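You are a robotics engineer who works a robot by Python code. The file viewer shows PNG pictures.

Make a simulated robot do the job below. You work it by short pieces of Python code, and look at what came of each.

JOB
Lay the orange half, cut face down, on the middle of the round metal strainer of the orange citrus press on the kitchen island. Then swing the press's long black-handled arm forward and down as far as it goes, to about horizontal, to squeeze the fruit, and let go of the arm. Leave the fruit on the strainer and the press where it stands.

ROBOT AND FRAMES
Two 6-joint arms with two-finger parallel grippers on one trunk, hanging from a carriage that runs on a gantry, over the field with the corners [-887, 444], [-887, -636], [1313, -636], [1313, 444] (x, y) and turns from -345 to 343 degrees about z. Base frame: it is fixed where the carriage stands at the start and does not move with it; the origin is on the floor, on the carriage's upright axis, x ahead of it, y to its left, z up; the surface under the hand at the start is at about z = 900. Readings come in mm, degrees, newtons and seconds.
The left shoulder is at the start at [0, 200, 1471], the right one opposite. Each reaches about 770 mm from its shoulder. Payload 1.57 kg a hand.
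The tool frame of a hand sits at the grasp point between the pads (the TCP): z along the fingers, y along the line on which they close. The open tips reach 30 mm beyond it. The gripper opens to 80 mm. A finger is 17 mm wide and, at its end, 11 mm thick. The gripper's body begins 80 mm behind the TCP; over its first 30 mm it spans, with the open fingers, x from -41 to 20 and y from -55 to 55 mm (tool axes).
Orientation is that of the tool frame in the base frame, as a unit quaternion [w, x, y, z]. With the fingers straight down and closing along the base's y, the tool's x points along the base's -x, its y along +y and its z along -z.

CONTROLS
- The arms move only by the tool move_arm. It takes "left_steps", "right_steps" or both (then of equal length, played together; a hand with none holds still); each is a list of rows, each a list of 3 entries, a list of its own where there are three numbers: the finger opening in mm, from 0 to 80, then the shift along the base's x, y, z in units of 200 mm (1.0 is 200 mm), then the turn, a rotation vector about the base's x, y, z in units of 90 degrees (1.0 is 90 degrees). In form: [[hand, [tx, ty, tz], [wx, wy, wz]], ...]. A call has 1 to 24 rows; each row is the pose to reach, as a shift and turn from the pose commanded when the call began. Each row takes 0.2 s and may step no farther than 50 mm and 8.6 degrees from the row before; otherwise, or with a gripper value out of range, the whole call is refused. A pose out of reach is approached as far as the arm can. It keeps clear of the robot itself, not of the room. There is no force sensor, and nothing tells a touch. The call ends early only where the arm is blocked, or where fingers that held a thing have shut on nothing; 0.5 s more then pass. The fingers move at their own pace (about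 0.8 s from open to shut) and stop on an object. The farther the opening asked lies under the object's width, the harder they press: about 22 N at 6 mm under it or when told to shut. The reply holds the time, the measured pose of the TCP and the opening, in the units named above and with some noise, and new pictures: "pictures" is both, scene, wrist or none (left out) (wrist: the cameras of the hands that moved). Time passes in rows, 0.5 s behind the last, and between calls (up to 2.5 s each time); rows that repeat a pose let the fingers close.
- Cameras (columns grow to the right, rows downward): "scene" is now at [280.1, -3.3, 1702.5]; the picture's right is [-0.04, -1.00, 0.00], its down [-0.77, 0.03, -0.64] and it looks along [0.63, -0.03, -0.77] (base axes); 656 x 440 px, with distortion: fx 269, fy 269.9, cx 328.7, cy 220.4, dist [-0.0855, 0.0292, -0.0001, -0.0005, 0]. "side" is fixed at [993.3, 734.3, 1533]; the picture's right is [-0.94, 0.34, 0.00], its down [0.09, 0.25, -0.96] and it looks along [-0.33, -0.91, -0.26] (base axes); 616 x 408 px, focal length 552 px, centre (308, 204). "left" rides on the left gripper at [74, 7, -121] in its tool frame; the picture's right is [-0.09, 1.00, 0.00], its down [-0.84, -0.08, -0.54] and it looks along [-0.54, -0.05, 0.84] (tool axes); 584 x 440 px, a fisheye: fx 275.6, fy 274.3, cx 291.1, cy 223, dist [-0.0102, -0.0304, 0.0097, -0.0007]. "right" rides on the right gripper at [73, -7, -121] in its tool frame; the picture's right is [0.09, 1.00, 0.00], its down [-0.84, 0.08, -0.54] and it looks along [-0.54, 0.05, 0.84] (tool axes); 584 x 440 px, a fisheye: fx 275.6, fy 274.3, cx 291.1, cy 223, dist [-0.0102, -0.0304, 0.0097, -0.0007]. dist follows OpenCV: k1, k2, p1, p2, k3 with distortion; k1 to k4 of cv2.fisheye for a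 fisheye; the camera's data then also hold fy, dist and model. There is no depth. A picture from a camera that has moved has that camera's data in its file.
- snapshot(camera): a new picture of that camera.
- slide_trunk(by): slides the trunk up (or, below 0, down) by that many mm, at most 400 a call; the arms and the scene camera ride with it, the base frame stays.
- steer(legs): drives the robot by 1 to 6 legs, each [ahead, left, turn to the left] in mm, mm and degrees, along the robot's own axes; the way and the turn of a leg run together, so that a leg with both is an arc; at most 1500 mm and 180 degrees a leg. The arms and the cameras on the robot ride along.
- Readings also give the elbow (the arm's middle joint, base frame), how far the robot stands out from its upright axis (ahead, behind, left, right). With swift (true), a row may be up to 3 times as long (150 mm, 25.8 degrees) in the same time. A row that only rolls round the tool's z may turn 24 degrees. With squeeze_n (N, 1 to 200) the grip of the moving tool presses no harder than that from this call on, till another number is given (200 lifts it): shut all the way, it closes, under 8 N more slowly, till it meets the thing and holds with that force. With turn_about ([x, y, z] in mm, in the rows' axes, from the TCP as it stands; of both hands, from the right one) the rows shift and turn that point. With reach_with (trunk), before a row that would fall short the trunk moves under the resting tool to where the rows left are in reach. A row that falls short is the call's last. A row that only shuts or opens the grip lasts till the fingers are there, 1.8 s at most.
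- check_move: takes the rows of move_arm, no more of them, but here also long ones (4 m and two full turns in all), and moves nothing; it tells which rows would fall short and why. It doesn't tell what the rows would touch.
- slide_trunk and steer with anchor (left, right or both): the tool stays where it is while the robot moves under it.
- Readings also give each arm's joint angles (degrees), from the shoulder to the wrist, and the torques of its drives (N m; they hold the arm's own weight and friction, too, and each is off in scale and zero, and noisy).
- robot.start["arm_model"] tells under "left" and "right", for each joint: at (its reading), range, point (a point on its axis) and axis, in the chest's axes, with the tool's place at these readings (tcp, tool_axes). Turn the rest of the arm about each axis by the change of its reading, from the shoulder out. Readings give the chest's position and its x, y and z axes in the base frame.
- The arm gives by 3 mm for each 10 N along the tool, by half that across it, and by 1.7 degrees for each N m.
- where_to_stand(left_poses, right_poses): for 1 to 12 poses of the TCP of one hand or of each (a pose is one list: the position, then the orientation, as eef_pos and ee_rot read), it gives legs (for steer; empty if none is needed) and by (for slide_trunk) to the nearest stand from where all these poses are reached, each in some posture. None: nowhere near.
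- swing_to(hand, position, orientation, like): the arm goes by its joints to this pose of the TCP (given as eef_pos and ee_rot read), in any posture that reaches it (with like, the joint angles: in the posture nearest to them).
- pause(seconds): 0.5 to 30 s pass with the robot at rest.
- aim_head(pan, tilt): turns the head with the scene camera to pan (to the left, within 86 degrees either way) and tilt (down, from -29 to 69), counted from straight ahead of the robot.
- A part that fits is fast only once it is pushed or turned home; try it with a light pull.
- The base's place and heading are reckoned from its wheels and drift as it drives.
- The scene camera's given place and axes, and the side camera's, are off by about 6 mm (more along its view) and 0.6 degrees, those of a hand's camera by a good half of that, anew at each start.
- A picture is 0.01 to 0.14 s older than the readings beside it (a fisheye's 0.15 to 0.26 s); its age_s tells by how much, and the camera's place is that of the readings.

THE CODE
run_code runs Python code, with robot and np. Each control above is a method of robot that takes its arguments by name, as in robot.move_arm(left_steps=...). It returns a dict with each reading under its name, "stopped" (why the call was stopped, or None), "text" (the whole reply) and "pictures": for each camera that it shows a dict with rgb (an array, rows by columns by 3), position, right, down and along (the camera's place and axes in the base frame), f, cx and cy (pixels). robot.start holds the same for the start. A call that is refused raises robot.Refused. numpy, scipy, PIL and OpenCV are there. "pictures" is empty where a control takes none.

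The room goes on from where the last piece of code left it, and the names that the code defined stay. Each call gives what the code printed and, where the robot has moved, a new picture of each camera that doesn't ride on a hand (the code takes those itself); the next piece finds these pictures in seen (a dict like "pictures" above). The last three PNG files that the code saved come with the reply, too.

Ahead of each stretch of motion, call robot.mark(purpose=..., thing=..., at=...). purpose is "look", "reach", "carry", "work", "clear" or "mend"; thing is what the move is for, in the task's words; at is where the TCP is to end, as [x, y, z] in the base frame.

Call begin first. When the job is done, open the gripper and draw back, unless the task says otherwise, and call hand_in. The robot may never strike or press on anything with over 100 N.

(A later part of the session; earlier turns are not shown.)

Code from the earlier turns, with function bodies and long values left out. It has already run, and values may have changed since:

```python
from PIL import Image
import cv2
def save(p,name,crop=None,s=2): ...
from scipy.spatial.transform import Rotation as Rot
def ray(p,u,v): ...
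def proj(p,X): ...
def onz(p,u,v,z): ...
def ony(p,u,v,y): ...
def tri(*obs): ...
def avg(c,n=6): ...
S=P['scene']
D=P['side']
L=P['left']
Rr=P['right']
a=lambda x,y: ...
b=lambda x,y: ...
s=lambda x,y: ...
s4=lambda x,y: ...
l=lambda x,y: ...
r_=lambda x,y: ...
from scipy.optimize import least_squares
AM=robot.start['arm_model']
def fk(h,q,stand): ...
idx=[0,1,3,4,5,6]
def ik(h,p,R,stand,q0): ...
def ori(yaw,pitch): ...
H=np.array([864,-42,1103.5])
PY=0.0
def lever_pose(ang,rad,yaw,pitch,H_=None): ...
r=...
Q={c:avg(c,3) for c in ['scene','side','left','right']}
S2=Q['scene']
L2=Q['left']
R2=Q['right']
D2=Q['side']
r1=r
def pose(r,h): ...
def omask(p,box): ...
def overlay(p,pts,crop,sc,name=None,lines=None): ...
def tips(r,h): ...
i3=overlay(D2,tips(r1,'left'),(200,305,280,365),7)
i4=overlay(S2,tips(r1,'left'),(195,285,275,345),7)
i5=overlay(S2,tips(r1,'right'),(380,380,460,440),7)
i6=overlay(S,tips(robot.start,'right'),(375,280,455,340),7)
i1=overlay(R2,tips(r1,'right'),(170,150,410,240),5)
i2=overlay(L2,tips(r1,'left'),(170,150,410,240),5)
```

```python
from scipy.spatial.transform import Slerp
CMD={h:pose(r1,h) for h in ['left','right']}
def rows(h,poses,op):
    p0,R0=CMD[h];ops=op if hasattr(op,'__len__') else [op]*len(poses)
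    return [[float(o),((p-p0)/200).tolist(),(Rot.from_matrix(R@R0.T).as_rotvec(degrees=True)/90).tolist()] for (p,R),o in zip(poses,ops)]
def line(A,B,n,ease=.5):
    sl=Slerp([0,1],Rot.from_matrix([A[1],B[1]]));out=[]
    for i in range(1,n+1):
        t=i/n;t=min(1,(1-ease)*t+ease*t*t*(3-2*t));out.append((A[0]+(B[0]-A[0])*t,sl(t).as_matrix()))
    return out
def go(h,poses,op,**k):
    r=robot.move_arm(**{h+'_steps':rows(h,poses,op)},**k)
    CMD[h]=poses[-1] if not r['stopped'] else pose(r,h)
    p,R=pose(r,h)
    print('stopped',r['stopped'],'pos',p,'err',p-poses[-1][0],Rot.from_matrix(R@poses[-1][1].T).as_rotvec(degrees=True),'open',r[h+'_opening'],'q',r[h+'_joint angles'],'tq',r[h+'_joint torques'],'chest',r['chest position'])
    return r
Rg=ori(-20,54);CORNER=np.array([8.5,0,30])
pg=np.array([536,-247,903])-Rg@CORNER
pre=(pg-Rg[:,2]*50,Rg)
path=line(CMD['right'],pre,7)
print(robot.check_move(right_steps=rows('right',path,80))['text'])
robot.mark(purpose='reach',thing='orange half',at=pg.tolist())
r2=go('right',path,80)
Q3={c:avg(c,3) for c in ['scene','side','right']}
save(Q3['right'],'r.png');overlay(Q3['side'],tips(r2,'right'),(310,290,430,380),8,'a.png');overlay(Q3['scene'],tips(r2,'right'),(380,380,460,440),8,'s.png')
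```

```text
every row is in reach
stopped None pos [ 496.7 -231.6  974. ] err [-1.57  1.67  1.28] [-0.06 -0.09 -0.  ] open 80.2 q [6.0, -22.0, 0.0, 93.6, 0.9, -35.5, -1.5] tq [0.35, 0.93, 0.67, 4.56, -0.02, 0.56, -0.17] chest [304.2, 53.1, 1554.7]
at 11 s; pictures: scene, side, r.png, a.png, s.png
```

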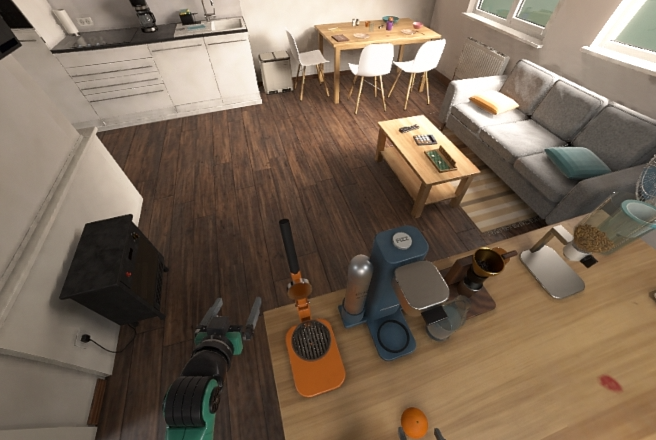

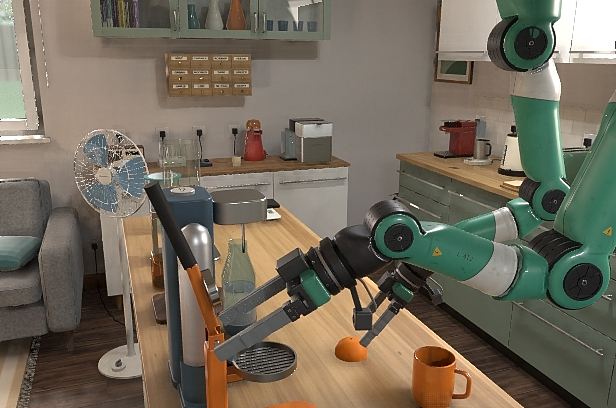

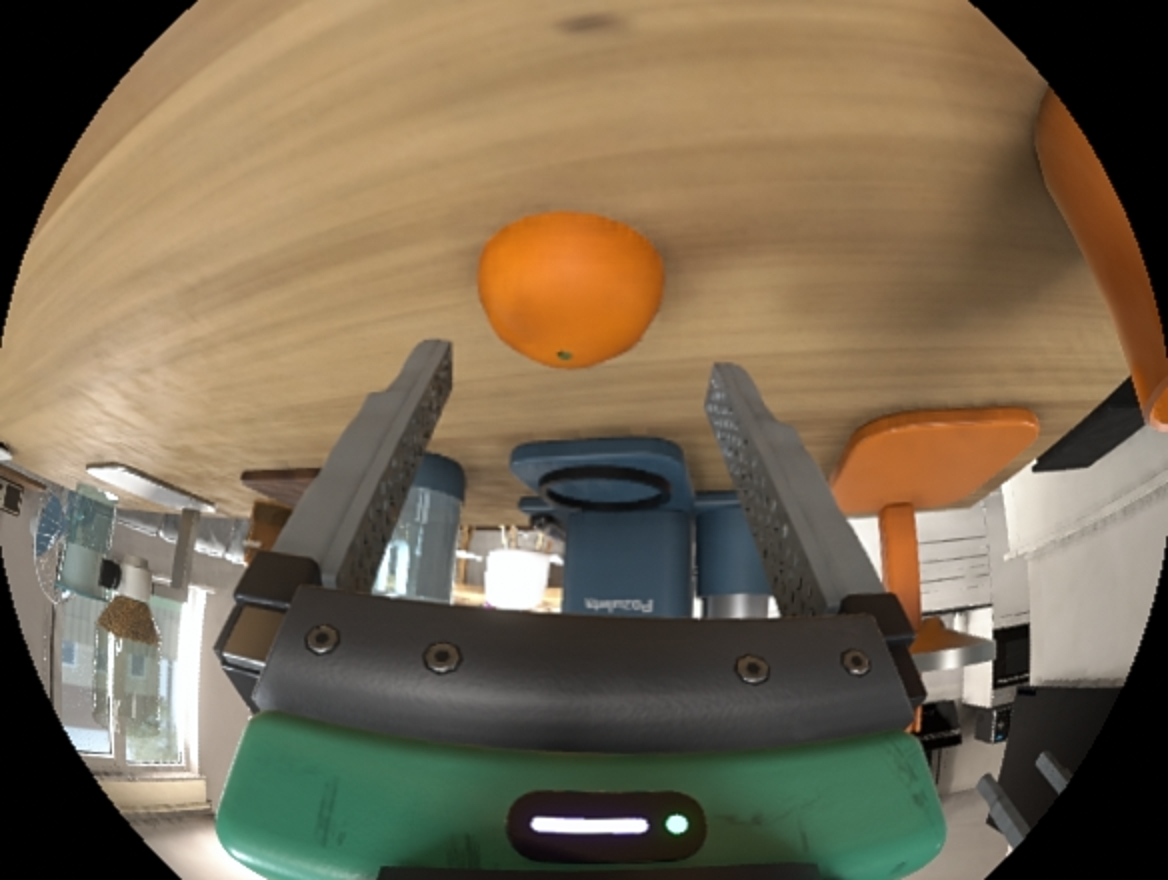

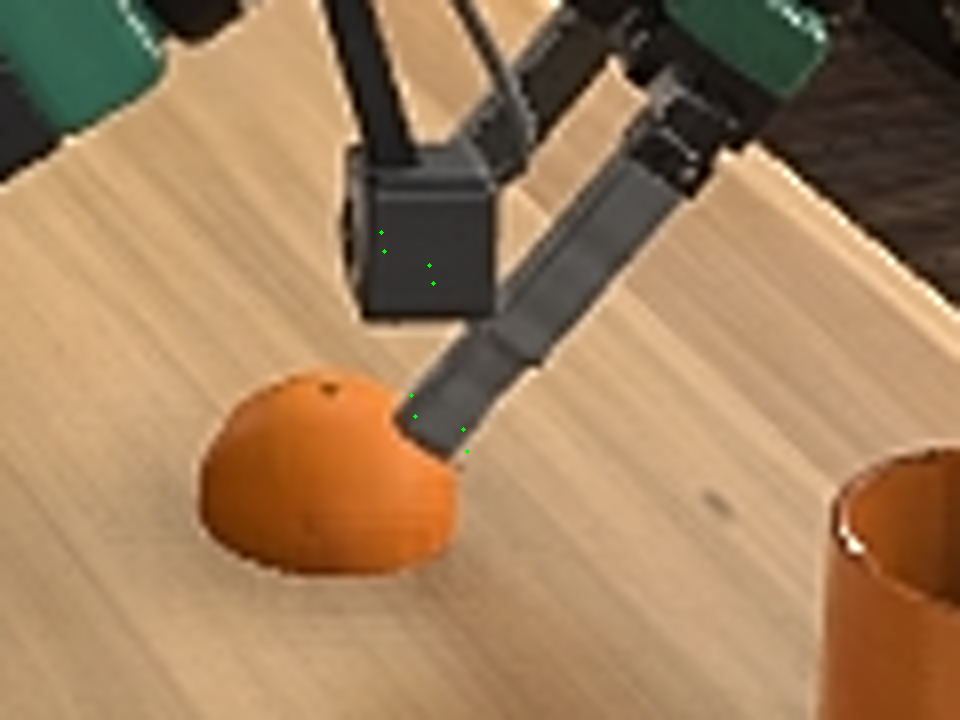

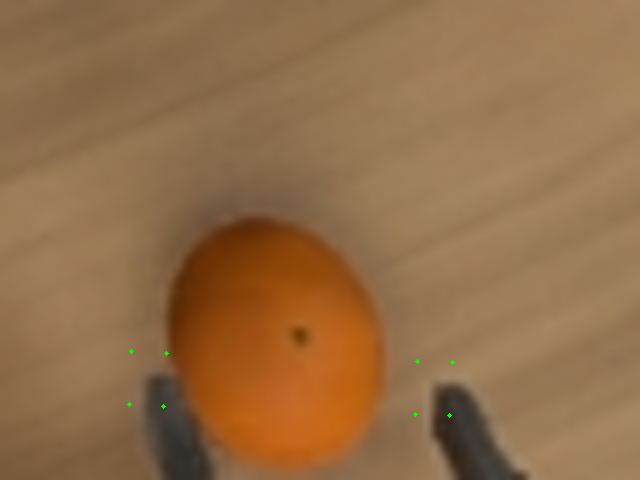

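```python
S3=Q3['scene'];R3=Q3['right'];D3=Q3['side']
for p,c,st in [(S,'scene',0),(S2,'scene',1),(S3,'scene',1),(L,'left',0),(L2,'left',1),(Rr,'right',0),(R2,'right',1),(R3,'right',1),(D,'side',0),(D2,'side',0),(D3,'side',0)]: p['cam']=c;p['st']=st
CI={'scene':0,'side':1,'left':2,'right':3}
def drift(X,x,vec=False):
    Rz=Rot.from_euler('z',x[26],degrees=True).as_matrix();c=np.array([300,50,0])
    return Rz@X if vec else Rz@(X-c)+c+np.array([x[24],x[25],0])
def corr(p,x,cam=None):
    e=x[6*CI[cam or p['cam']]:][:6];A=np.stack([p['right'],p['down'],p['along']],1)
    pos=p['position']+A@e[:3];A=A@Rot.from_rotvec(e[3:],degrees=True).as_matrix()
    if p.get('st',0 if cam=='side' else 1)==0: pos=drift(pos,x);A=drift(A,x,True)
    q=dict(p);q.update(position=pos,right=A[:,0],down=A[:,1],along=A[:,2]);return q
known=[]
def addk(p,r,h,off,st,sg=.7,sides=(-1,1)):
    pp,R=pose(r,h)
    for g in sides:
        X=pp+R@np.array([0,g*45,30]);known.append((p,X,proj(p,X)[0]+off,st,sg))
addk(D,robot.start,'right',np.array([-7,5])/7,0);addk(D,robot.start,'left',np.array([0,8])/7,0,1);addk(D2,r1,'left',np.array([-2,10])/7,1,1);addk(D3,r2,'right',np.array([-16,10])/8,1,sides=(1,))
addk(S2,r1,'left',np.array([8,19])/7,1);addk(S2,r1,'right',np.array([19,30])/7,1);addk(S,robot.start,'right',np.array([17,15])/7,0);addk(S3,r2,'right',np.array([14,21])/8,1)
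for p,r,h,uv in [(R2,r1,'right',[(281.5,159),(926,213)]),(R3,r2,'right',[(281.5,159),(926,213)]),(L2,r1,'left',[(275.5,239),(937,186)])]:
    pp,R=pose(r,h)
    for g,q in zip((-1,1),uv): known.append((p,pp+R@np.array([0,g*40,30]),np.array(q)/5+[170,150],1,1.))
h2=lambda p,x,y:(p,x/2,y/2)
feat={'stem':[b(307,184),(S3,380+300/8,380+335/8),h2(R3,564,355)],
'knot':[b(598,268),s4(539,1098),h2(R3,588,23)],
'pin':[a(483,873),s(220,826),h2(L2,269,236)],
'tip':[a(156,85),s(263,108),h2(S2,568,443)],
'grip':[a(358,492),s(266,512),h2(S2,590,542)],
'strainer':[a(726,950),s(274,1072),(S2,311,340.5),l(310,386),r_(775,371),h2(R2,773,371)],
'disc':[s(266,658),r_(728,527),h2(R2,726,527),h2(L2,239,437),h2(S2,601,582)],
'stain':[a(906,441),(S,619,348),h2(S2,1221,766)],
'logo':[s4(555,552),h2(S2,778,616),r_(471,285),h2(R2,468,285),h2(R3,619,605)],
'fizz':[a(312,112),s4(633,229),h2(S2,804,481)],
'ring':[s4(549,671),h2(S2,786,672),r_(474,164),h2(R2,471,164),h2(R3,604,488)]}
def bundle():
    names=list(feat);x0=np.r_[np.zeros(27),np.concatenate([tri(*feat[n])[0] for n in names])]
    sig=np.array(([4,4,7,.45,.45,.45]*2+[2.2,2.2,4,.25,.25,.25]*2)+[3,3,.3])
    def f(x):
        o=[x[:27]/sig];cc={}
        def C(p):
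            if id(p) not in cc: cc[id(p)]=corr(p,x)
            return cc[id(p)]
        for p,X,uv,st,sg in known: o.append((proj(C(p),drift(X,x) if st==0 else X)[0]-uv)/sg)
        for i,n in enumerate(names):
            for p,u,v in feat[n]: o.append((proj(C(p),x[27+3*i:30+3*i])[0]-[u,v])/.7)
        return np.concatenate(o)
    o=least_squares(f,x0,loss='soft_l1');sd=np.sqrt(np.diag(np.linalg.inv(o.jac.T@o.jac)))
    print(o.x[:24].reshape(4,6),o.x[24:27],'rms',np.sqrt(np.mean(o.fun**2)),np.abs(o.fun).max())
    F={n:o.x[27+3*i:30+3*i] for i,n in enumerate(names)}
    for i,n in enumerate(names): print(n,F[n],sd[27+3*i:30+3*i])
    return o.x[:27],F
X,F=bundle()
def dome(c,R,hh):
    return np.array([[c[0]+R*np.cos(e)*np.cos(t),c[1]+R*np.cos(e)*np.sin(t),c[2]+hh*np.sin(e)] for e in np.linspace(0,np.pi/2,12) for t in np.linspace(0,2*np.pi,48,endpoint=False)])
dirs=np.stack([np.cos(np.arange(24)*np.pi/12),np.sin(np.arange(24)*np.pi/12)])
def supp(p,box):
    x0,y0,x1,y1=box;im=cv2.resize(p['rgb'][y0:y1,x0:x1],None,fx=6,fy=6,interpolation=cv2.INTER_CUBIC).astype(float)
    m=((im[...,0]-im[...,2])/(im[...,0]+1)>.66).astype(np.uint8)
    n,lab,stt,_=cv2.connectedComponentsWithStats(m);k=1+np.argmax(stt[1:,4]);v,u=np.nonzero(lab==k)
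    return (np.stack([(u+.5)/6+x0,(v+.5)/6+y0],1)@dirs).max(0)
ob=[(corr(p,X),supp(p,bx)) for p,bx in [(R3,(230,95,342,195)),(D,(328,330,375,368)),(S2,(395,400,435,440))]]
o=least_squares(lambda z:np.concatenate([(proj(p,dome(z[:3],z[3],z[4]))@dirs).max(0)-sp for p,sp in ob]),[536,-247,900,35,35],diff_step=1e-4)
print(o.x,o.fun.reshape(3,-1).std(1),o.fun.reshape(3,-1).mean(1));OR=o.x
overlay(ob[0][0],dome(OR[:3],OR[3],OR[4]),(200,90,390,220),6,'a.png');
```

```text
[[-3.57 -5.03  3.51  0.05 -0.04 -0.01]
 [-3.77 -1.73 -0.41 -0.02  0.26 -0.11]
 [-0.78 -0.66  1.45  0.02 -0.12  0.04]
 [-0.05  3.4  -3.51  0.01  0.19 -0.14]] [-1.16  0.82 -0.1 ] rms 0.8206527117645636 5.026167794598808
stem [ 530.43 -250.19  931.66] [1.18 0.78 0.94]
knot [ 427.43 -215.48  896.03] [1.14 0.87 2.09]
pin [ 864.64  -19.76 1109.97] [1.09 1.72 1.19]
tip [ 941.85  -37.06 1357.73] [1.3  1.67 1.39]
grip [ 893.8   -36.64 1231.59] [1.27 1.59 1.47]
strainer [ 783.43  -36.77 1055.86] [1.32 1.16 1.  ]
disc [ 864.35  -38.29 1192.47] [1.57 1.32 0.78]
stain [ 430.4  -857.72  894.98] [2.36 5.38 4.18]
logo [ 820.12 -287.67  998.93] [2.81 1.42 2.06]
fizz [ 868.34 -287.09 1285.12] [1.46 2.06 1.74]
ring [ 757.49 -288.26  914.85] [2.53 1.48 2.76]
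[ 529.87 -249.82  895.96   36.02   36.1 ] [0.25 0.21 0.12] [-0.07  0.25 -0.06]
at 11 s; pictures: a.png
```

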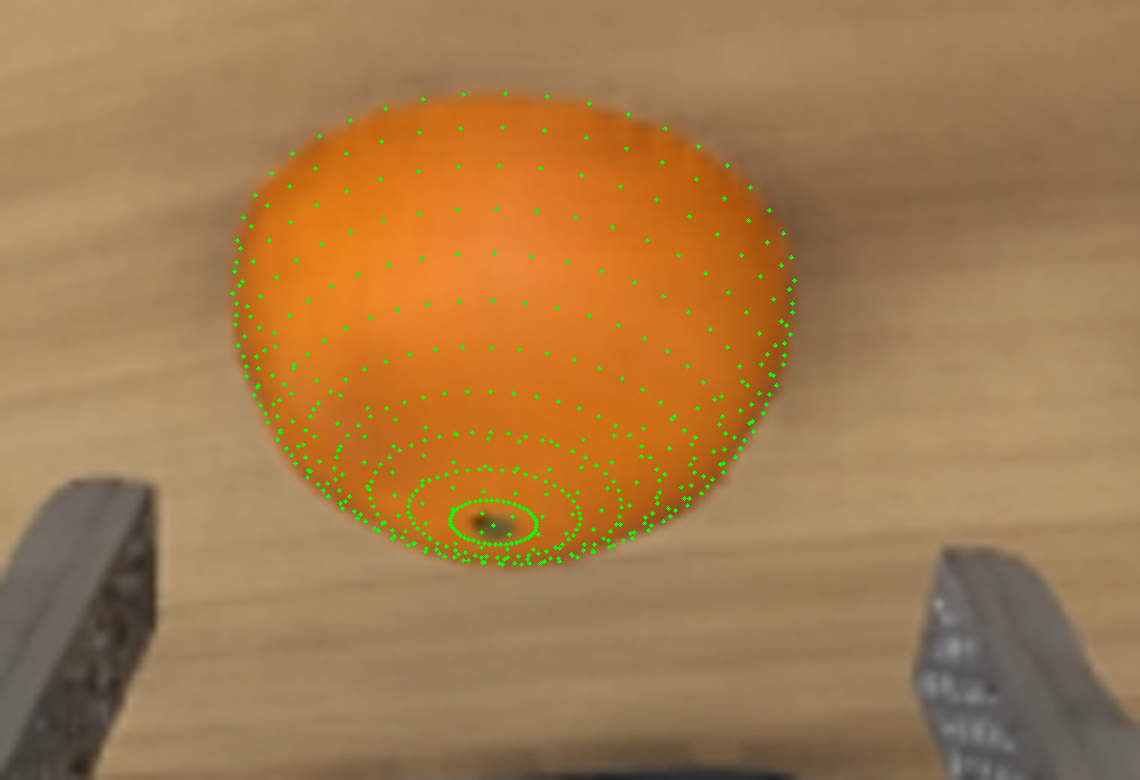

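```python
def circ(c,R,n=40,dz=0): return np.array([[c[0]+R*np.cos(t),c[1]+R*np.sin(t),c[2]+dz] for t in np.linspace(0,2*np.pi,n,endpoint=False)])
c=F['strainer'];pts=np.vstack([circ(c,52),circ(c,48),circ(c,48,dz=-8)])
Image.fromarray(np.vstack([overlay(corr(D,X),pp,(225,332,305,390),11) for pp in (None,pts)])).save('a.png')
Image.fromarray(np.vstack([overlay(corr(L2,X),pp,(25,0,145,90),7) for pp in (None,pts)])).save('b.png')
Image.fromarray(np.vstack([overlay(corr(L,X),pts,(115,165,195,210),11),overlay(corr(R2,X),pts,(348,160,428,205),11)])).save('s.png')
```

```text
at 11 s; pictures: a.png, b.png, s.png
```

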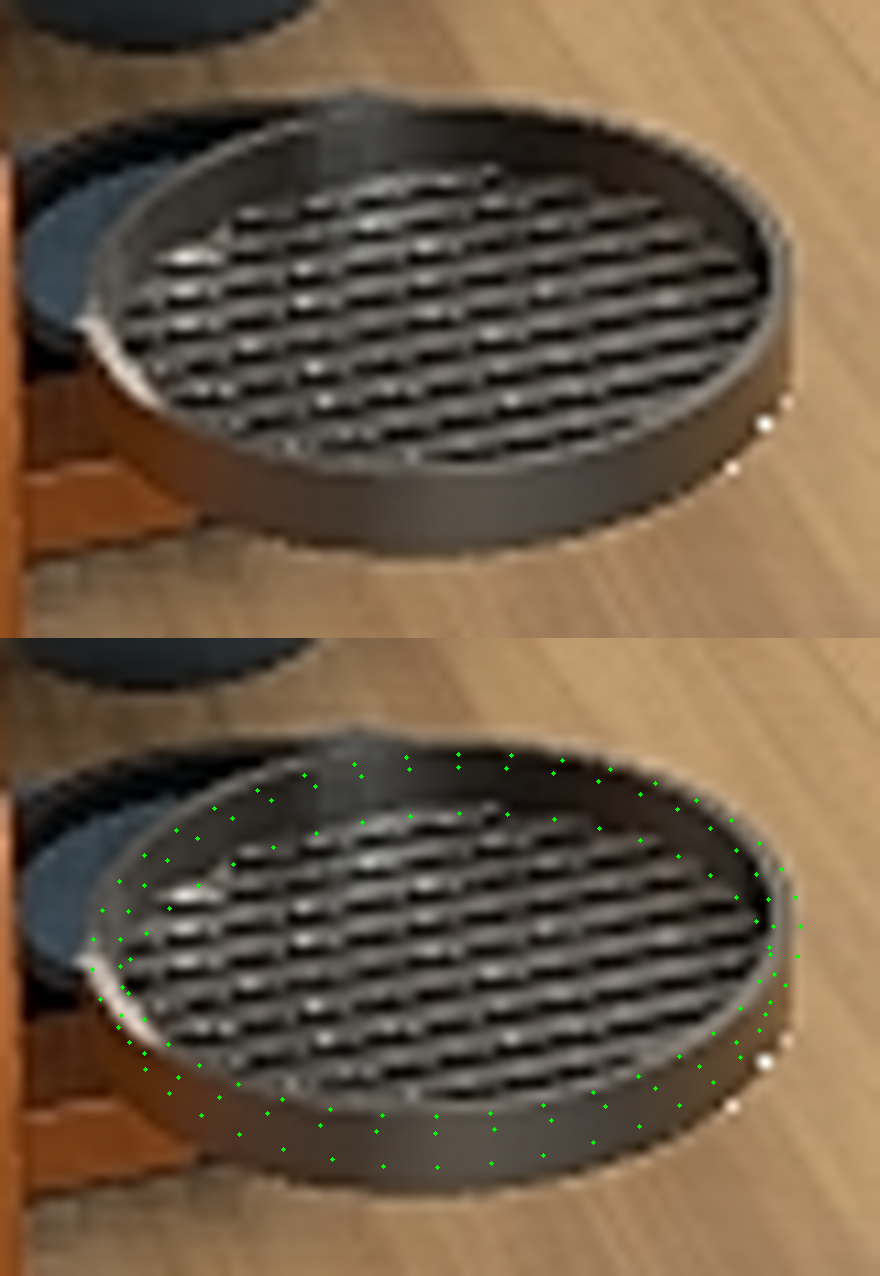

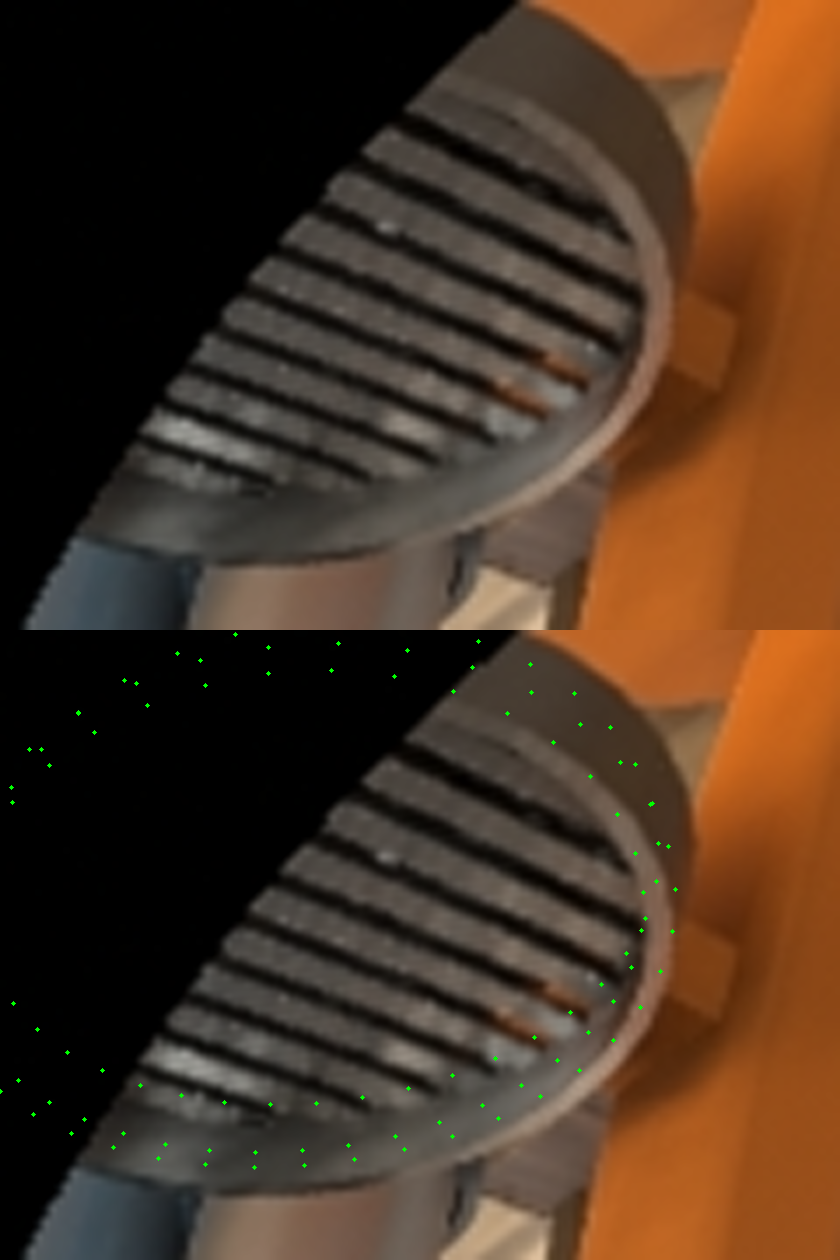

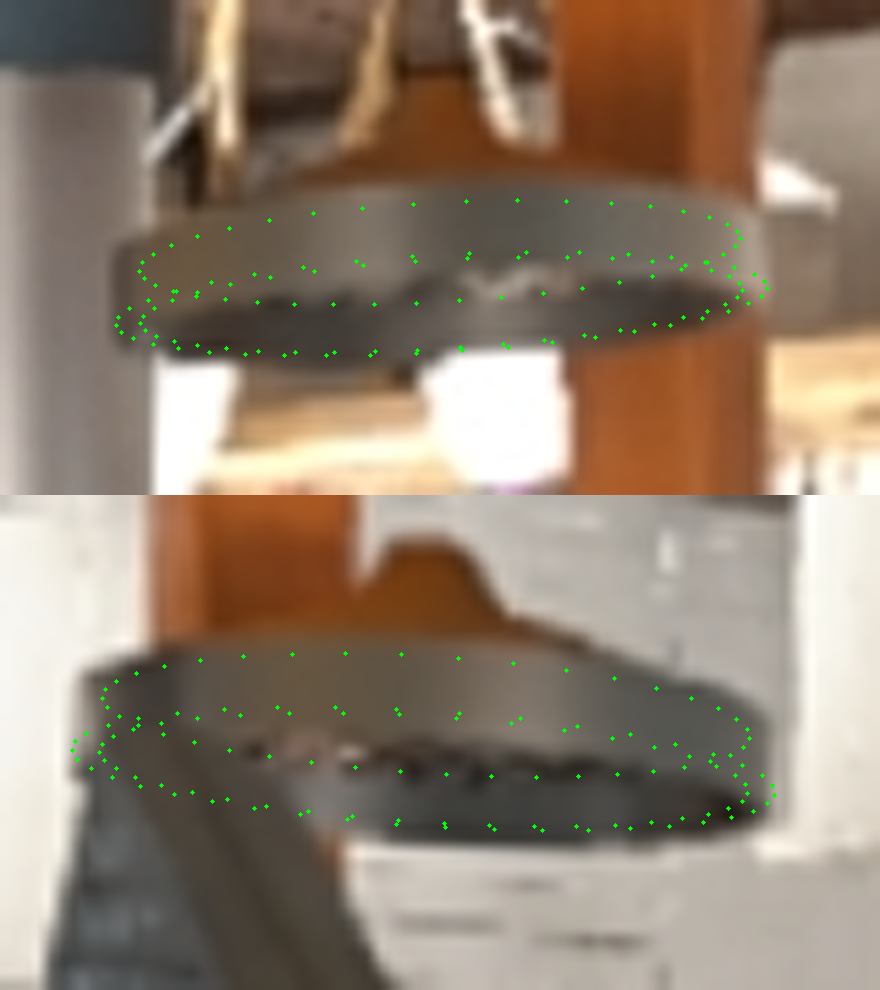

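```python
def meas(h,n=5):
    ps=[pose(robot.snapshot(camera='side'),h) for i in range(n)]
    return np.mean([p[0] for p in ps],0),Rot.from_matrix([p[1] for p in ps]).mean().as_matrix()
try:
    m=meas('right');print(m[0]);CMD['right']=m
except Exception as e: print(repr(e));CMD['right']=pose(r2,'right')
fw=np.array([np.cos(np.radians(-20)),np.sin(np.radians(-20)),0])
pg=np.array([530,-250,900])-1.0*fw-Rg@CORNER
robot.mark(purpose='reach',thing='orange half',at=pg.tolist())
path=[(pg-Rg[:,2]*d,Rg) for d in (34,16,5,0)]
r3=go('right',path,80)
R4=avg('right',2);R4['cam']='right';R4['st']=1
overlay(corr(R4,X),dome(OR[:3],OR[3],OR[4])[::3],(170,110,410,270),5,'r.png');
```

```text
KeyError('right_ee_rot')
stopped None pos [ 518.9 -246.3  929.7] err [-0.05 -0.32  0.43] [-0.09 -0.08  0.1 ] open 80.1 q [8.1, -12.9, 0.0, 74.7, 4.2, -25.8, -6.3] tq [0.31, 2.42, 0.65, 3.59, 0.01, 0.41, -0.15] chest [304.0, 53.2, 1554.8]
at 12 s; pictures: scene, side, r.png
```

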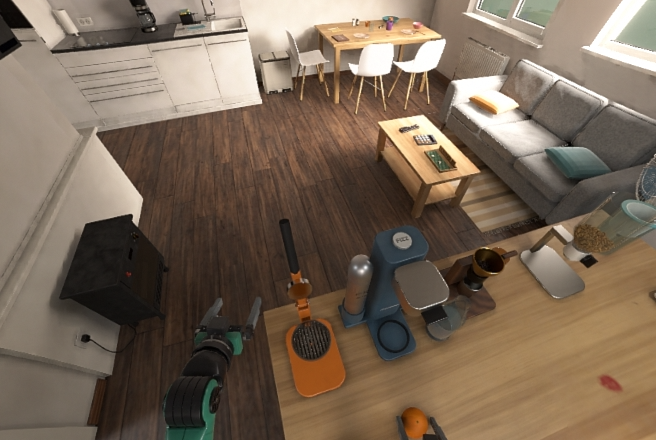

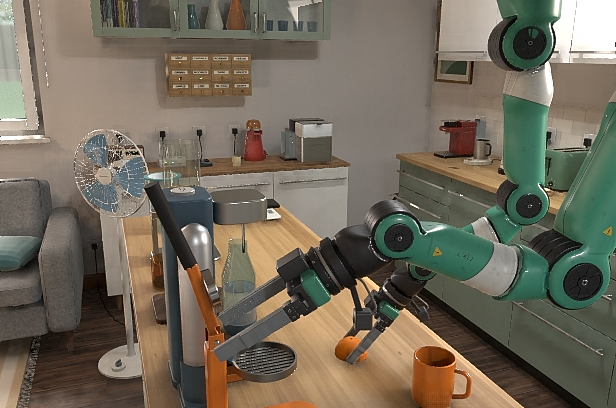

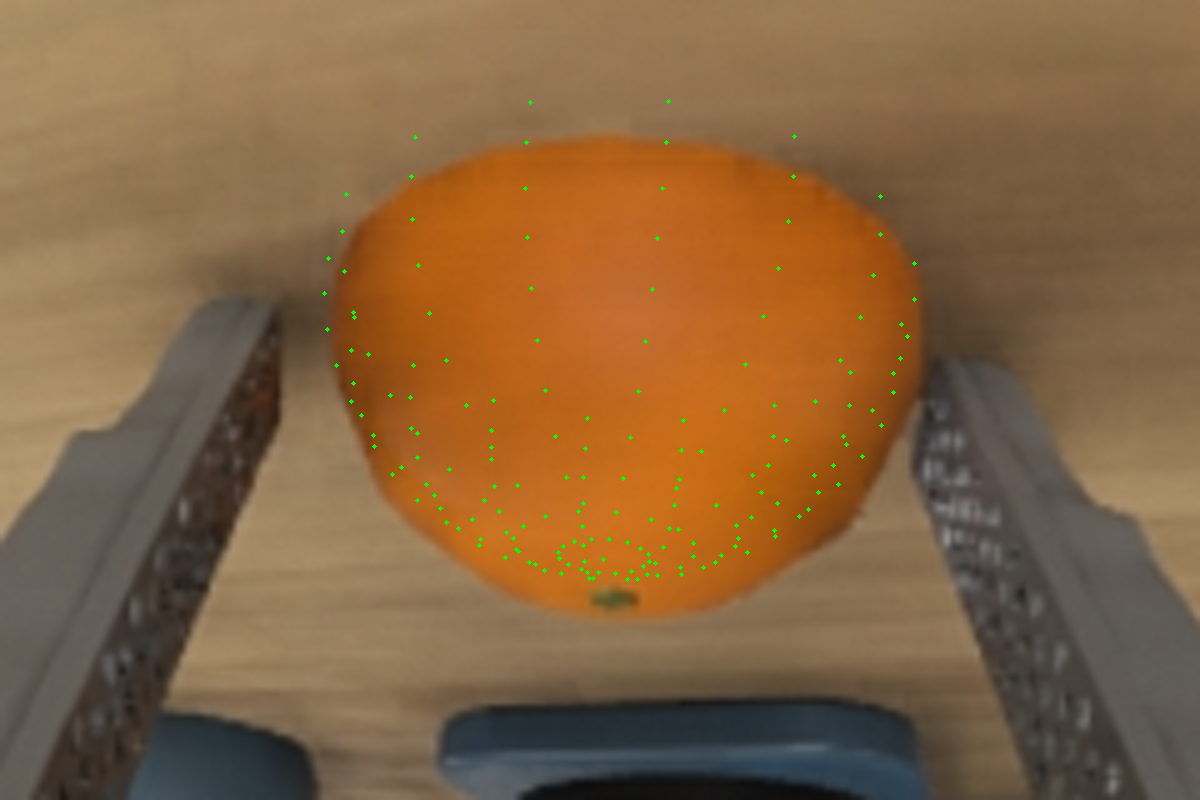

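```python
def shot(c,n=3):
    p=avg(c,n);p['cam']=c;p['st']=0 if c=='side' else 1;return p
R5=shot('right');D5=shot('side');S5=shot('scene')
for p,rr in [(R2,r1),(R3,r2),(R4,r3),(R5,r3)]:
    pp,R=pose(rr,'right');print(R.T@(p['position']-pp),R.T@p['along'],p['age_s'])
print(robot.snapshot(camera='right').keys())
overlay(corr(R5,X),np.vstack([dome(OR[:3],OR[3],OR[4])[::7]]+list(F.values())),(0,0,584,440),2,'r.png')
pts=np.vstack([tips(r3,'right'),F['stem'],circ(OR,36,16)])
overlay(corr(D5,X),pts,(320,300,400,375),10,'a.png');overlay(corr(S5,X),pts,(380,390,460,440),10,'s.png');
```

```text
[  73.78   -6.97 -121.05] [-0.54  0.05  0.84] 0.216
[  73.01   -7.16 -118.71] [-0.54  0.05  0.84] 0.228
[  72.34   -7.71 -119.72] [-0.54  0.05  0.84] 0.213
[  72.34   -7.71 -119.72] [-0.54  0.05  0.84] 0.213
dict_keys(['stopped', 'text', 'taken', 'pictures'])
at 12 s; pictures: r.png, a.png, s.png
```

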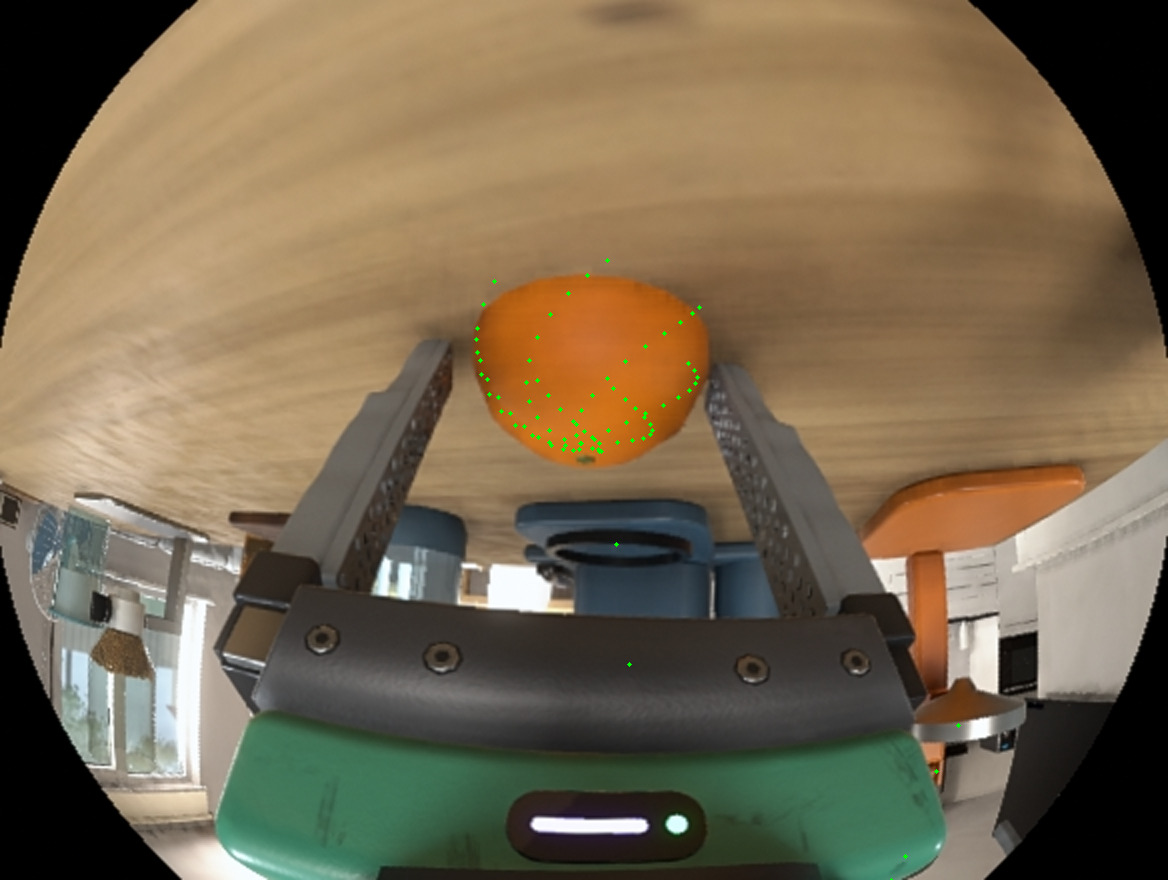

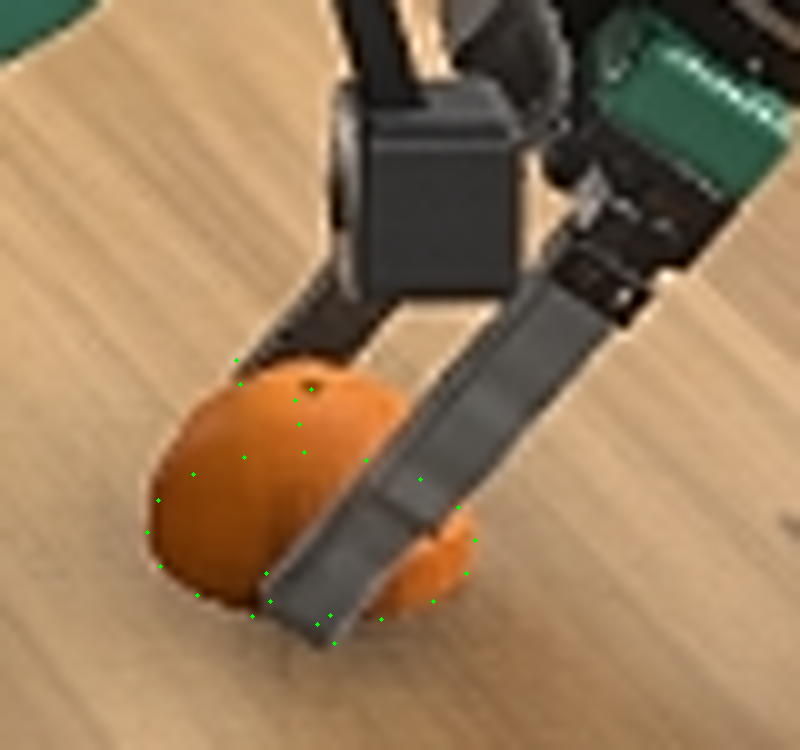

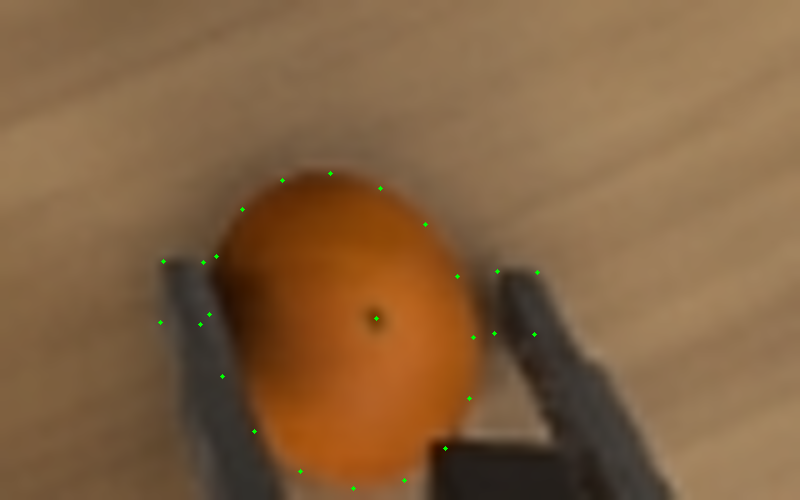

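```python
CT={}
for h,ps in [('right',[(Rr,robot.start),(R2,r1)]),('left',[(L,robot.start),(L2,r1)])]:
    ts=[];Rs=[]
    for p,rr in ps:
        pp,R=pose(rr,h);ts.append(R.T@(p['position']-pp));Rs.append(R.T@np.stack([p['right'],p['down'],p['along']],1))
    print(ts);CT[h]=(np.mean(ts,0),Rot.from_matrix(Rs).mean().as_matrix())
def toolof(p):
    t,Rc=CT[p['cam']];R=Rot.from_matrix(np.stack([p['right'],p['down'],p['along']],1)@Rc.T).as_matrix()
    return p['position']-R@t,R
print(toolof(R3)[0],pre[0],toolof(R5)[0],pg)
known=[]
def addk(p,hp,off,sg=.7,sides=(-1,1),ref=None,pc=None):
    pp,R=toolof(hp);p2,R2_=ref
    for g in sides:
        v=np.array([0,g*45,30]);known.append((p,pp+R@v,proj(pc or p,p2+R2_@v)[0]+off,hp['st'],sg))
A_=np.array
addk(D,Rr,A_([-7,5])/7,ref=pose(robot.start,'right'));addk(D,L,A_([0,8])/7,1,ref=pose(robot.start,'left'));addk(D2,L2,A_([-2,10])/7,1,ref=pose(r1,'left'));addk(D3,R3,A_([-16,10])/8,sides=(1,),ref=pose(r2,'right'))
addk(S2,L2,A_([8,19])/7,ref=pose(r1,'left'));addk(S2,R2,A_([19,30])/7,ref=pose(r1,'right'));addk(S,Rr,A_([17,15])/7,ref=pose(robot.start,'right'));addk(S3,R3,A_([14,21])/8,ref=pose(r2,'right'))
addk(D5,R5,A_([-9,3])/10,sides=(1,),ref=pose(r3,'right'),pc=corr(D5,X));addk(S5,R5,A_([2,-2])/10,ref=pose(r3,'right'),pc=corr(S5,X))
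for p,uv in [(R5,[(279,360-200),(927,412-200)]),(L2,[(275.5,239),(937,186)])]:
    pp,R=toolof(p)
    for g,q in zip((-1,1),uv): known.append((p,pp+R@np.array([0,g*40,30]),np.array(q)/5+[170,150],1,.7))
feat['stem'].append(h2(R5,585.5,459.5));feat['knot'].append(h2(R5,625,12));feat['ring'].append(h2(R5,619,548))
feat['strainer']=[(D,225+440/11,332+283/11),s(274,1072),(S2,311,340.5),(L,115+440/11,165+315/11),(R2,348+420/11,160+(780-495)/11)]
X,F=bundle()
ob=[(corr(p,X),supp(p,bx)) for p,bx in [(R3,(230,95,342,195)),(R5,(232,130,358,240)),(D,(328,330,375,368)),(S2,(395,400,435,440))]]
o=least_squares(lambda z:np.concatenate([(proj(p,dome(z[:3],z[3],z[4]))@dirs).max(0)-sp for p,sp in ob]),[536,-247,900,35,35],diff_step=1e-4)
print(o.x,o.fun.reshape(4,-1).std(1),o.fun.reshape(4,-1).mean(1));OR=o.x
pp,R=toolof(R5);print('corner',pp+R@CORNER,'rel fwd/left',(pp+R@CORNER-OR[:3])@fw,(pp+R@CORNER-OR[:3])@R[:,1])
```

```text
[array([  74.17,   -6.9 , -119.81]), array([  73.78,   -6.97, -121.05])]
[array([  74.09,    7.9 , -121.53]), array([  73.95,    8.05, -121.21])]
[ 498.25 -232.37  972.99] [ 498.27 -233.27  972.72] [ 520.21 -247.34  929.73] [ 518.95 -245.98  929.27]
[[-2.83 -4.18  3.45  0.14 -0.12 -0.03]
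 [-2.83 -1.07  0.23  0.02  0.22 -0.05]
 [-0.54 -0.81  2.99  0.01 -0.18 -0.03]
 [ 0.41  2.94 -3.29 -0.11  0.19 -0.15]] [-0.62  0.2  -0.05] rms 1.2185317008789411 7.375471096227143
stem [ 531.82 -248.83  935.2 ] [1.18 0.83 1.15]
knot [ 430.01 -216.42  896.48] [1.07 0.92 1.98]
pin [ 865.14  -19.23 1110.58] [1.07 1.7  1.15]
tip [ 941.96  -36.88 1357.9 ] [1.29 1.61 1.37]
grip [ 894.04  -36.49 1231.84] [1.25 1.55 1.47]
strainer [ 784.2   -36.72 1057.29] [1.39 1.16 1.02]
disc [ 864.97  -37.77 1192.72] [1.59 1.4  0.74]
stain [ 432.77 -855.31  896.93] [2.08 4.99 3.92]
logo [ 820.94 -287.2   999.55] [2.85 1.4  1.97]
fizz [ 868.82 -286.83 1285.51] [1.48 1.97 1.71]
ring [ 757.37 -286.98  916.99] [2.   1.16 1.44]
[ 530.31 -248.53  898.74   35.68   36.39] [2.39 1.8  0.72 0.29] [-0.01 -0.02  0.2  -0.12]
corner [ 530.29 -251.01  900.45] rel fwd/left 0.827347066983599 -2.3460003490693984
at 12 s; pictures: none, as the robot has not moved
```

```python
for n in feat: feat[n]=[o for o in feat[n] if o[0] is not R3]
X,F=bundle()
ob=[(corr(p,X),supp(p,bx)) for p,bx in [(R5,(232,130,358,240)),(D,(328,330,375,368)),(S2,(395,400,435,440))]]
o=least_squares(lambda z:np.concatenate([(proj(p,dome(z[:3],z[3],z[4]))@dirs).max(0)-sp for p,sp in ob]),[536,-247,900,35,35],diff_step=1e-4)
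print(o.x,o.fun.reshape(3,-1).std(1),o.fun.reshape(3,-1).mean(1));OR=o.x
pp,R=toolof(R5);print('corner',pp+R@CORNER,'rel fwd/left',(pp+R@CORNER-OR[:3])@fw,(pp+R@CORNER-OR[:3])@R[:,1])
```

```text
[[-2.21 -4.15  3.69  0.14 -0.16 -0.02]
 [-2.93 -0.65  0.67  0.05  0.23 -0.07]
 [-0.45 -0.84  3.13  0.01 -0.21 -0.01]
 [ 0.15  2.97 -1.91 -0.04  0.19 -0.05]] [-0.36 -0.2  -0.01] rms 0.5688605970828023 3.178506563904437
stem [ 532.56 -248.96  935.36] [1.18 0.73 0.72]
knot [ 430.63 -216.98  897.76] [1.05 0.87 1.9 ]
pin [ 865.23  -19.26 1110.5 ] [1.07 1.69 1.15]
tip [ 942.09  -37.09 1357.67] [1.29 1.59 1.38]
grip [ 894.14  -36.64 1231.68] [1.24 1.54 1.47]
strainer [ 784.5  -37.  1057.2] [1.33 1.16 1.01]
disc [ 865.51  -38.4  1192.5 ] [1.59 1.37 0.73]
stain [ 433.59 -853.8   897.95] [2.07 4.94 3.9 ]
logo [ 819.7  -286.29 1000.75] [2.47 1.36 1.72]
fizz [ 869.02 -286.94 1285.37] [1.5  1.95 1.71]
ring [ 757.77 -286.64  917.11] [2.   1.08 1.36]
[ 532.11 -248.82  899.32   35.74   36.28] [0.3  0.46 0.34] [-0.04  0.22 -0.11]
corner [ 530.29 -251.01  900.45] rel fwd/left -0.9601201468591677 -2.680730565467714
at 12 s; pictures: none, as the robot has not moved
```

```python
CMD['right']=(np.array([520.3,-247.4,929.0]),Rg)
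pg=CMD['right'][0]+2.3*Rg[:,1]+[0,0,3.2]
robot.mark(purpose='reach',thing='orange half',at=pg.tolist())
r4=go('right',[(pg,Rg)]*2,[80,55],squeeze_n=14)
R6=shot('right',1);save(R6,'r.png',(170,110,410,270),5);print(toolof(R6)[0])
```

```text
stopped None pos [ 520.2 -245.7  930.3] err [-0.89 -0.46 -1.9 ] [-0.14  0.07 -0.03] open 66.1 q [7.3, -13.1, 0.0, 75.7, 2.9, -26.6, -4.5] tq [-0.3, 2.29, 0.67, 5.04, 0.06, 0.6, -0.1] chest [304.2, 53.2, 1554.7]
[ 520.55 -245.23  929.57]
at 14 s; pictures: scene, side, r.png
```

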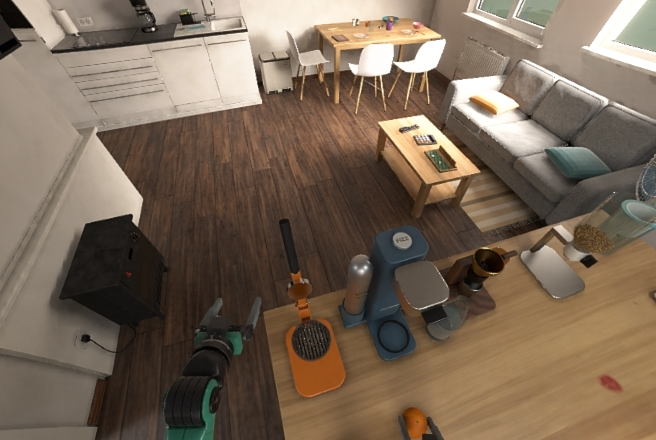

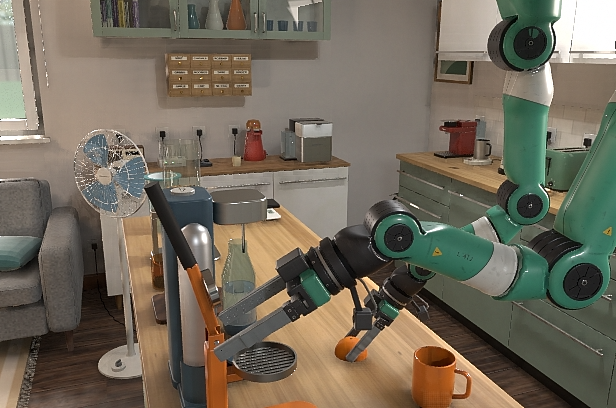

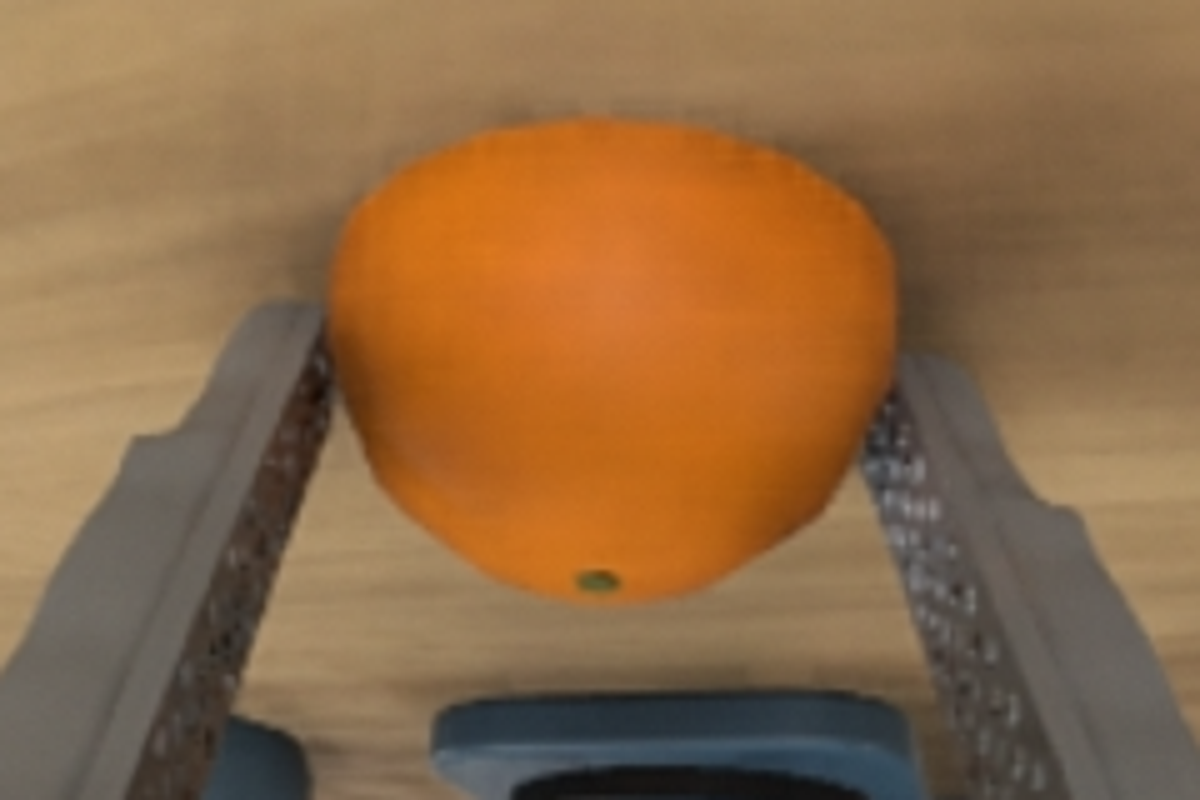

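```python
from scipy.interpolate import PchipInterpolator
ST=(304.1,53.1,-14.9,1554.7)
OT=Rg.T@(OR[:3]-pg);print(OT)
key=np.array([[0,532.1,-248.8,899.3,-20,54],[1,532.1,-248.8,905,-20,54],[3,535,-247,945,-20,54],[6,580,-215,1035,-14,49],[9,670,-140,1078,-3,46],[12,760,-60,1080,6,52],[14,784.5,-37,1074,8,54]])
sp=PchipInterpolator(key[:,0],key[:,1:])
carry=[];q0=r4['right_joint angles']
for t in range(1,15):
    k=sp(t);R=ori(k[3],k[4]);p=k[:3]-R@OT;carry.append((p,R));q0,e=ik('right',p,R,ST,q0);print(t,k,q0,e,p+R@CT['right'][0])
print(robot.check_move(right_steps=rows('right',carry,55))['text'])
Rp=ori(8,54);pplace=np.array([784.5,-37,1050])-Rp@OT
robot.mark(purpose='carry',thing='orange half',at=pplace.tolist())
r5=go('right',carry[:3],55)
R7=shot('right',1);save(R7,'r.png',(170,110,410,270),5)
```

```text
[ 9.95  0.4  33.41]
1 [ 532.1 -248.8  905.   -20.    54. ] [  7.8 -14.    0.   78.1   3.4 -28.2  -5.2] 0.0 [ 395.94 -207.05  991.83]
2 [ 532.92 -248.29  921.17  -20.     54.  ] [  7.5 -15.6   0.   84.    2.7 -32.4  -4.2] 0.0 [ 396.77 -206.54 1008.  ]
3 [ 535. -247.  945.  -20.   54.] [  6.8 -17.5   0.   91.8   1.6 -38.3  -2.6] 0.0 [ 398.84 -205.25 1031.83]
4 [ 543.34 -241.33  974.55  -19.02   52.98] [  4.7 -18.9   0.   99.8   0.6 -43.8  -0.9] 0.0 [ 405.05 -201.42 1058.83]
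5 [ 560.   -229.59 1008.31  -16.71   50.85] [  1.2 -19.4   0.  107.1  -0.5 -48.5   0.9] 0.0 [ 417.31 -194.43 1087.19]
6 [ 580. -215. 1035.  -14.   49.] [ -2.8 -18.2   0.  111.5  -1.6 -52.3   2.4] 0.0 [ 433.41 -186.01 1109.1 ]
7 [ 605.56 -194.64 1054.49  -10.73   47.67] [ -7.6 -15.3   0.  112.8  -2.8 -55.    4.1] 0.9 [ 455.9  -173.75 1125.1 ]
8 [ 637.78 -167.59 1070.6    -6.74   46.5 ] [-12.6 -11.2   0.  111.1  -3.7 -55.    5.3] 5.7 [ 485.63 -156.99 1138.12]
9 [ 670. -140. 1078.   -3.   46.] [-16.7  -5.9   0.  106.7  -4.  -55.    5.6] 8.0 [ 516.9  -139.32 1144.19]
10 [ 702.91 -111.27 1079.08    0.48   47.27] [-20.2   1.    0.   99.5  -3.8 -55.    5.6] 11.5 [ 551.55 -119.87 1148.64]
11 [ 735.81  -81.96 1079.76    3.75   49.86] [-23.    9.1   0.   90.   -3.3 -55.    5.1] 16.5 [ 588.5   -98.98 1156.11]
12 [ 760.  -60. 1080.    6.   52.] [-24.9  16.    0.   81.2  -2.9 -55.    4.7] 18.3 [ 616.4   -82.47 1161.81]
13 [ 775.19  -45.94 1078.12    7.31   53.18] [-26.1  21.1   0.   74.3  -2.8 -55.    4.5] 16.3 [ 633.84  -71.48 1162.89]
14 [ 784.5  -37.  1074.     8.    54. ] [-26.8  24.7   0.   68.9  -2.8 -55.    4.6] 12.8 [ 644.68  -64.06 1160.83]
right hand would fall short: row 8, 9, 10, 11, 12, 13, 14 (row 8: joint 5 at its end (1 is at the shoulder); short by 33.0 mm and 3.0 degrees; no clear posture reaches the last pose from here; it does with the tool turned by [-12.0, -2.0, -9.0] degrees about the base axes; with reach_with the robot looks for a place from which the rows are in reach)
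stopped None pos [ 523.2 -242.5  977.8] err [-0.78  0.92 -0.08] [-0.05  0.17  0.11] open 66.2 q [6.2, -17.5, 0.0, 92.0, 1.0, -38.6, -1.7] tq [-0.43, 1.69, 0.66, 5.33, 0.06, 0.79, -0.13] chest [304.2, 53.2, 1554.7]
at 15 s; pictures: scene, side, r.png
```

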